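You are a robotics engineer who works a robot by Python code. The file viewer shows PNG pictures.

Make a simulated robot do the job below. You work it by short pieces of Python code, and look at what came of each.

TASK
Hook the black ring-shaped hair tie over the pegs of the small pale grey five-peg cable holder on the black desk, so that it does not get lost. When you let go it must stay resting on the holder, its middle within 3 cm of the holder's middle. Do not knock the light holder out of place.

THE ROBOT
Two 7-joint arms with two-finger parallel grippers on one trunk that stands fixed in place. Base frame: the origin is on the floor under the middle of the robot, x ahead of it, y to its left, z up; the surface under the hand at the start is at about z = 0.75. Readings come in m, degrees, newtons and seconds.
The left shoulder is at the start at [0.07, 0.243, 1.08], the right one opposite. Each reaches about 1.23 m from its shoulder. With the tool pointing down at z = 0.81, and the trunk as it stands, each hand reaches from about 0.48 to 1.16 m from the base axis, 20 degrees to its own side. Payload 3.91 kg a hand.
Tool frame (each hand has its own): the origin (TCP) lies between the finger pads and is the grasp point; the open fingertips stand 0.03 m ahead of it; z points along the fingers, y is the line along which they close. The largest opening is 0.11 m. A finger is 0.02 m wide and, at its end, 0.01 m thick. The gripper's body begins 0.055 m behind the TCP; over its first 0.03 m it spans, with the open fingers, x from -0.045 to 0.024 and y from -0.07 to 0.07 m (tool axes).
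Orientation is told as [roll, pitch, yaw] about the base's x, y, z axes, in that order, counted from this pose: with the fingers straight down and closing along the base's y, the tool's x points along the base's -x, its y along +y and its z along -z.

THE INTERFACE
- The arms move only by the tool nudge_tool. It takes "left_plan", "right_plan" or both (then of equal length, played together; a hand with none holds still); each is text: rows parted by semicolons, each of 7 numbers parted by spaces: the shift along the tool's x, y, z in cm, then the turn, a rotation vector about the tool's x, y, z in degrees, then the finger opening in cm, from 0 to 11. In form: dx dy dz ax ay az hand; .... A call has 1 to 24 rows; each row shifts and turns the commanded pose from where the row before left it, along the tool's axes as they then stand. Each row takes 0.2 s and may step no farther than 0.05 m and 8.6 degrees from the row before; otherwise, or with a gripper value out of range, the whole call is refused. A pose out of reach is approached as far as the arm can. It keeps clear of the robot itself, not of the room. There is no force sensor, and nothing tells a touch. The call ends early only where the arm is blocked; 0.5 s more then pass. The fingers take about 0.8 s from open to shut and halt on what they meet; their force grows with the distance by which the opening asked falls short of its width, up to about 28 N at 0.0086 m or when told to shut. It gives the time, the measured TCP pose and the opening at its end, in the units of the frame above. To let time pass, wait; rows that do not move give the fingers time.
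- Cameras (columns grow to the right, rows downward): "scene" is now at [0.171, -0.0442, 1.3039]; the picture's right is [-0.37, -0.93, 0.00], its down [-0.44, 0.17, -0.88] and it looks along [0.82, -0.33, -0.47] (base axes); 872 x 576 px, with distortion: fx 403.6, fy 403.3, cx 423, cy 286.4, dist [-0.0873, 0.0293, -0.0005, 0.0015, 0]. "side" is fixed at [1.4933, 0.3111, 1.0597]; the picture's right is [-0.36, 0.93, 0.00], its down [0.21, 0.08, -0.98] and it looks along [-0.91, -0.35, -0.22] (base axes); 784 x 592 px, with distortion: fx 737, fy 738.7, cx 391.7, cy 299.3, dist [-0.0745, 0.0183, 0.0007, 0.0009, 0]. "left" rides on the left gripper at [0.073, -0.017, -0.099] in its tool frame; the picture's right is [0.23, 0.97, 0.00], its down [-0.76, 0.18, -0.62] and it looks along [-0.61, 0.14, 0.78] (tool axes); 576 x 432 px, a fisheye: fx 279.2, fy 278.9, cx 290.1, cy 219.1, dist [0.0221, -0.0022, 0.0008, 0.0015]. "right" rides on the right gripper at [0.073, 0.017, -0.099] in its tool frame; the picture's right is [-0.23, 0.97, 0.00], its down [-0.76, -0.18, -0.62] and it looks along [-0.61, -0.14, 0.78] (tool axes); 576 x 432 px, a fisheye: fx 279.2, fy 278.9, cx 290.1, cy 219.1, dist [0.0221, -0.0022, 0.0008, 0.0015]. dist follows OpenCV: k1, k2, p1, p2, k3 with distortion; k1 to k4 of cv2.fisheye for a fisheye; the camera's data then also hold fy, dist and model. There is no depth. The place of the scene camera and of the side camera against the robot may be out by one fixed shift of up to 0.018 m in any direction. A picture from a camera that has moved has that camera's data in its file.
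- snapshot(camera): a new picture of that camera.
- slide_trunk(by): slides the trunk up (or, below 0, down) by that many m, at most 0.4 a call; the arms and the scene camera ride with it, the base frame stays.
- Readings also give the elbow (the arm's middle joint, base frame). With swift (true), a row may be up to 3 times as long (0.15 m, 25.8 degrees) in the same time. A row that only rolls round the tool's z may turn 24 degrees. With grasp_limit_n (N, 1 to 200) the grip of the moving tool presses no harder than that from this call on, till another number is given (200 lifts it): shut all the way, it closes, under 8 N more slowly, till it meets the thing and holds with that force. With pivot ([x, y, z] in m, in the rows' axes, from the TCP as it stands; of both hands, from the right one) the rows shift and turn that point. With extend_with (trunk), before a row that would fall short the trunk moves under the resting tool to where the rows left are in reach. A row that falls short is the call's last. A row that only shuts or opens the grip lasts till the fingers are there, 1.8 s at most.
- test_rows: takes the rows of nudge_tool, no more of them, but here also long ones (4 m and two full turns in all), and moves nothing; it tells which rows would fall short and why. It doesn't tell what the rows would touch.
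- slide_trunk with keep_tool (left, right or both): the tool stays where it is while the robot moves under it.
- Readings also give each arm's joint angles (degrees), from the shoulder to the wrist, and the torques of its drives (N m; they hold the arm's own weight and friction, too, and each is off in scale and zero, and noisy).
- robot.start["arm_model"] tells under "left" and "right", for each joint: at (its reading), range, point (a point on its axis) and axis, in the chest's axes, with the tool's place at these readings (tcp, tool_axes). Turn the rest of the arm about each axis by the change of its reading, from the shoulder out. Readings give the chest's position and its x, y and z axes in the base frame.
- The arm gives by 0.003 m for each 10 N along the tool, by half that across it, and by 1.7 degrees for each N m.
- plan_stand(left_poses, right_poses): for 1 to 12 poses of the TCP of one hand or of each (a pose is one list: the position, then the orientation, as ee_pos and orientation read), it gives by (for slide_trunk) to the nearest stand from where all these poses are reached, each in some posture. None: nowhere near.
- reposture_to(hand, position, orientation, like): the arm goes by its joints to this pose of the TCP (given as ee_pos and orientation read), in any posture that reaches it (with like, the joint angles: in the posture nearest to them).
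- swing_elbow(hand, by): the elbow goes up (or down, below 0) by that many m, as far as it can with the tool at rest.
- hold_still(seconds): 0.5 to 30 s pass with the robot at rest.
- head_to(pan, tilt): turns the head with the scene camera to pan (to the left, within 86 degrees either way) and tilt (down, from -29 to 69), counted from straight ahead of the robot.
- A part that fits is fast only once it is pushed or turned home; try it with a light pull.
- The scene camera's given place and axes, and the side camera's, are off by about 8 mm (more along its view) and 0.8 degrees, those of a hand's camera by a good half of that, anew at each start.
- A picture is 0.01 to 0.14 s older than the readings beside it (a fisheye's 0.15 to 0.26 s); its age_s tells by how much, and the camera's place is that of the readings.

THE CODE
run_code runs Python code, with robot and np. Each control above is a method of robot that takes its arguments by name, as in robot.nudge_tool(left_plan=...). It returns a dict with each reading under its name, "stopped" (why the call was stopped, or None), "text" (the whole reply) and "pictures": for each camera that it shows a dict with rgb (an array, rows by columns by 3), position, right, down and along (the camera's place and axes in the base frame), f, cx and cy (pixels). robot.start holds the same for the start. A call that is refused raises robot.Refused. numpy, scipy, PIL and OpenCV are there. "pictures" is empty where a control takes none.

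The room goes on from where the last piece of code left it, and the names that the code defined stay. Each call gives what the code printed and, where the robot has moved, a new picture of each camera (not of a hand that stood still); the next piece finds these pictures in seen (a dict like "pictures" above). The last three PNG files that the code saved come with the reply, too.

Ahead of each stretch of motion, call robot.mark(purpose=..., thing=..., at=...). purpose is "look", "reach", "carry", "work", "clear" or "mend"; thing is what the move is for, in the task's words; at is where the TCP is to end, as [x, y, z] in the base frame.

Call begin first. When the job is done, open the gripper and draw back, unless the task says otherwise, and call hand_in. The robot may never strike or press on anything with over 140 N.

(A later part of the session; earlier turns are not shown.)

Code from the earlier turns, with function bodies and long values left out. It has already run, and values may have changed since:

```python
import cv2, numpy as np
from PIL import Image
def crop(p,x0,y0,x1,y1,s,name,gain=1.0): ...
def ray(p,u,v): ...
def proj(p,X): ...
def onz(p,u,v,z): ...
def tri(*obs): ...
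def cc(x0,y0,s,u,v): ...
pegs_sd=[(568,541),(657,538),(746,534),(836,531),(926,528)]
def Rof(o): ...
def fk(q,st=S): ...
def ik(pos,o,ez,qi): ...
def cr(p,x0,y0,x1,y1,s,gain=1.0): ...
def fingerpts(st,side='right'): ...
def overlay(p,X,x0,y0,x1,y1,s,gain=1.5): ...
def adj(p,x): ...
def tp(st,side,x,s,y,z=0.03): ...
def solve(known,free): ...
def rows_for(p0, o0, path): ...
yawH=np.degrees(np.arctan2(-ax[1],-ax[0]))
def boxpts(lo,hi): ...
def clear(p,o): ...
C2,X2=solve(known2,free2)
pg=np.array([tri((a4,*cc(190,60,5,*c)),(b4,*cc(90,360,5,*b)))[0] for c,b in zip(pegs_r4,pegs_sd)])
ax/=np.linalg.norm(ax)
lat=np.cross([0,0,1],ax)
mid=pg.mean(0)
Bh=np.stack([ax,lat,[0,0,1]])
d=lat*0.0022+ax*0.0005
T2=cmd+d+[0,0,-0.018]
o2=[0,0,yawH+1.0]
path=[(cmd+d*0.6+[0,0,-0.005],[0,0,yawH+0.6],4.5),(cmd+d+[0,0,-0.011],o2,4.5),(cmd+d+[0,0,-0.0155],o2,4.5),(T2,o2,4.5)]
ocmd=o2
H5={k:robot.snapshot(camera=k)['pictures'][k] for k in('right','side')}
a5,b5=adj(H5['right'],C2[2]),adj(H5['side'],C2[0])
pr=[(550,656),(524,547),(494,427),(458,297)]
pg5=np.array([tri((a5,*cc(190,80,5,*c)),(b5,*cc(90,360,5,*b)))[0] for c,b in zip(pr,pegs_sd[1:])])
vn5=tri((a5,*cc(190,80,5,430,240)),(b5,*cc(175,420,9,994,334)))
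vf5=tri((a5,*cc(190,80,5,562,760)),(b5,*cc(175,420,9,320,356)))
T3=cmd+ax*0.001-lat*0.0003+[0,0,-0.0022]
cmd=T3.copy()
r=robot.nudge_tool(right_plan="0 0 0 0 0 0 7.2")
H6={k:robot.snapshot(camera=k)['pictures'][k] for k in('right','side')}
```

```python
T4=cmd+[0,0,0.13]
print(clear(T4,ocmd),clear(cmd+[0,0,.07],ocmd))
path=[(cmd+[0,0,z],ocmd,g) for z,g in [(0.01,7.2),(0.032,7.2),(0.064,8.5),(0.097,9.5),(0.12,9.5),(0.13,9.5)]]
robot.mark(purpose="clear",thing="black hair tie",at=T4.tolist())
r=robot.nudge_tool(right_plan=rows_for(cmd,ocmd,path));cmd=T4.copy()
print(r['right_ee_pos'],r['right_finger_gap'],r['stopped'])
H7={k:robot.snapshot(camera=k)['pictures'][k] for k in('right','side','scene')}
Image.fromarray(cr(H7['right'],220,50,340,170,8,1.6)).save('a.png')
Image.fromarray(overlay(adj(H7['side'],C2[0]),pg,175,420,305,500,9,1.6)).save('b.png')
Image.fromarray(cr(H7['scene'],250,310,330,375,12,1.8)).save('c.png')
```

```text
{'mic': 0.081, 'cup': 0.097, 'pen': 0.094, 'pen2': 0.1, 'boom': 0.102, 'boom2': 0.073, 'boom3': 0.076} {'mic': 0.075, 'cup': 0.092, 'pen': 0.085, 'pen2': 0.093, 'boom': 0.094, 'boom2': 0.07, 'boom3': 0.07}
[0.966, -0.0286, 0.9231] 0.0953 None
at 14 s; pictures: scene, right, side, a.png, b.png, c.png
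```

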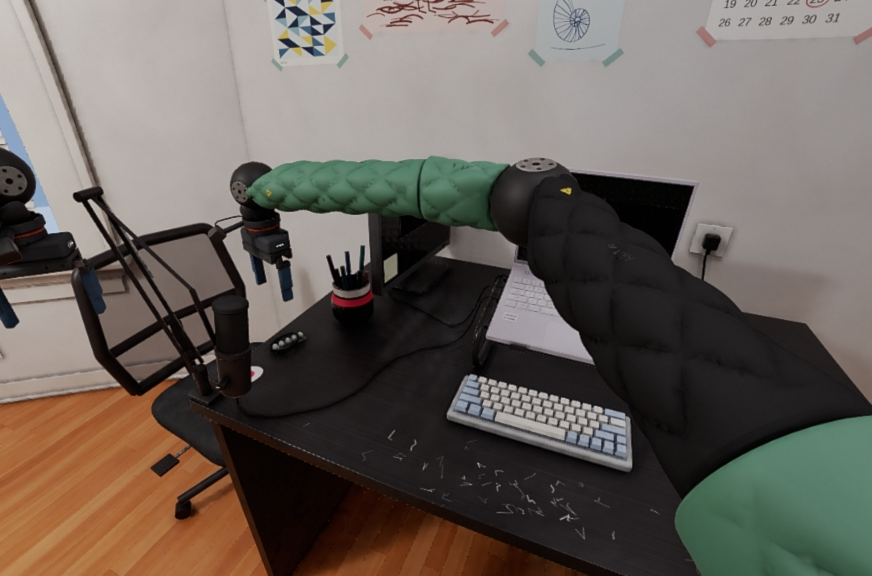

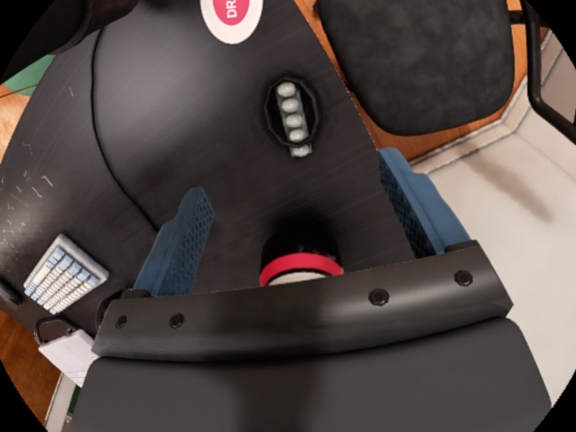

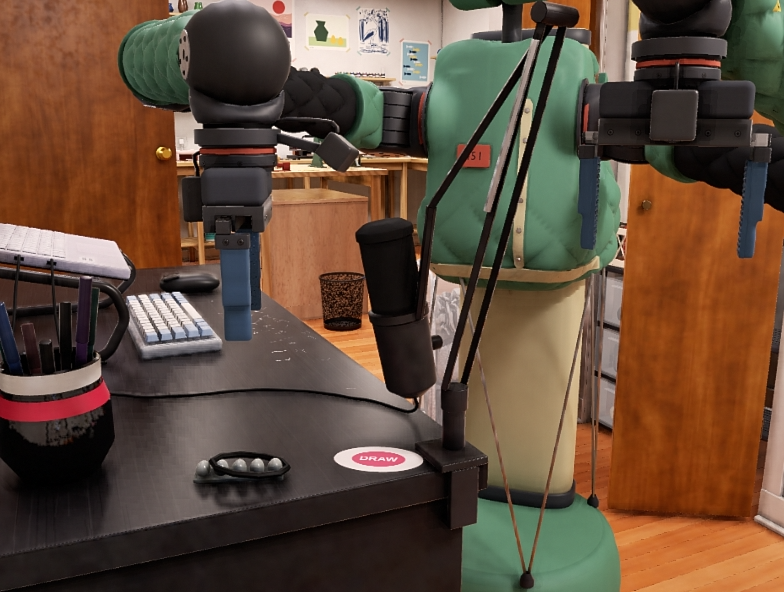

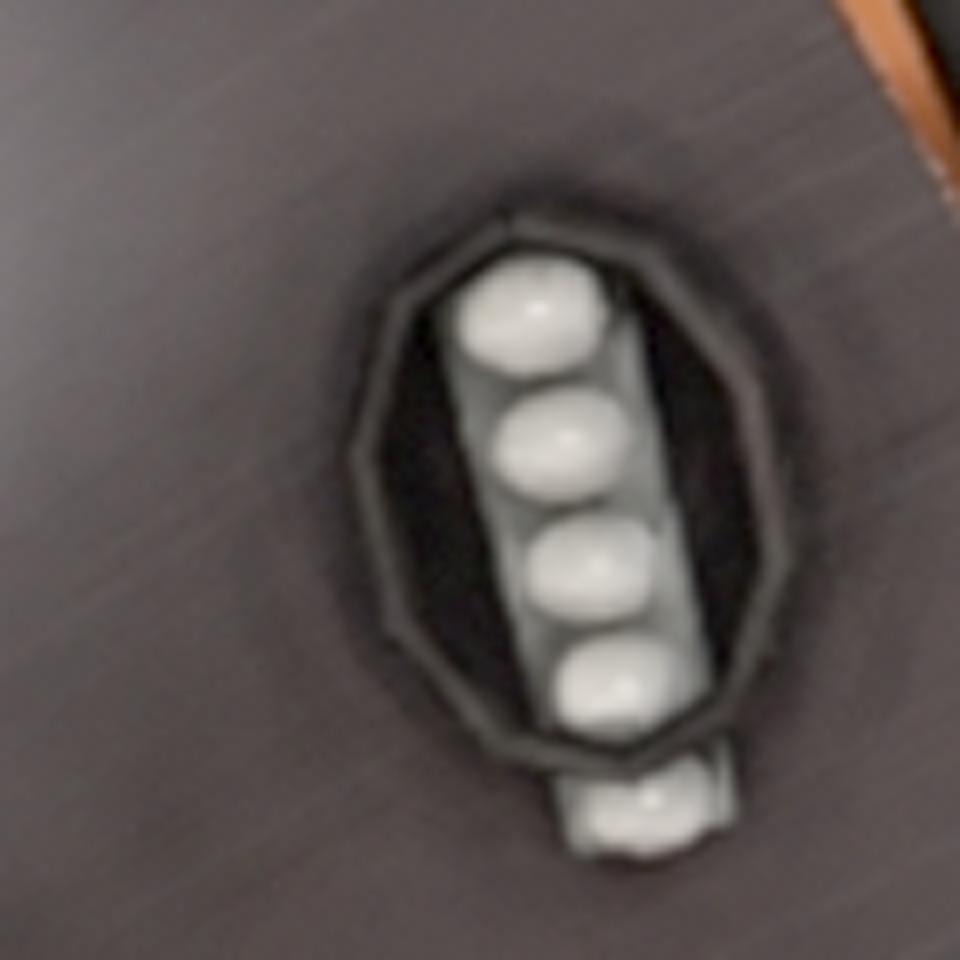

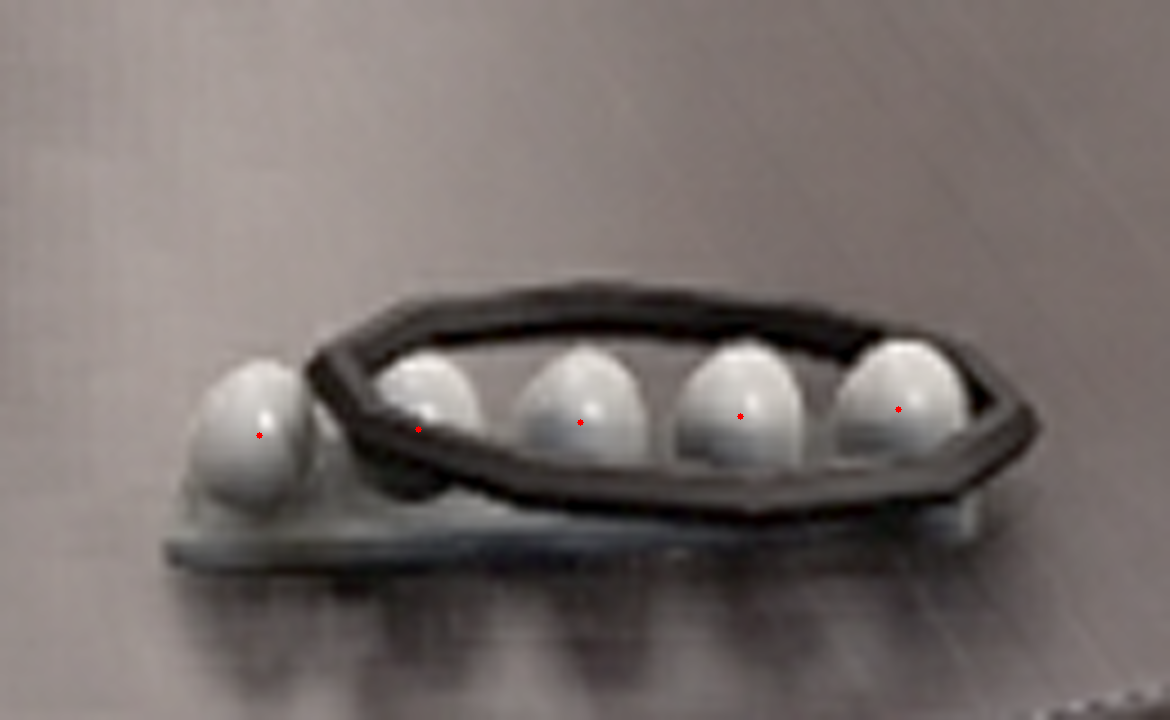

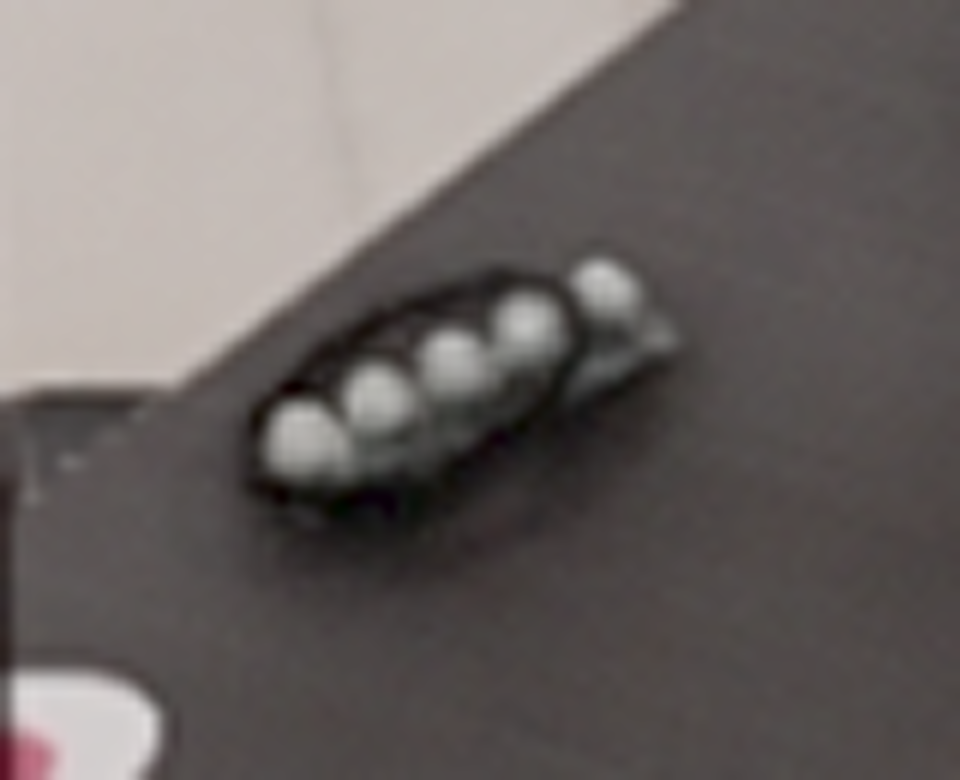

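Request:
hand_in()

```text
Handed in.
```

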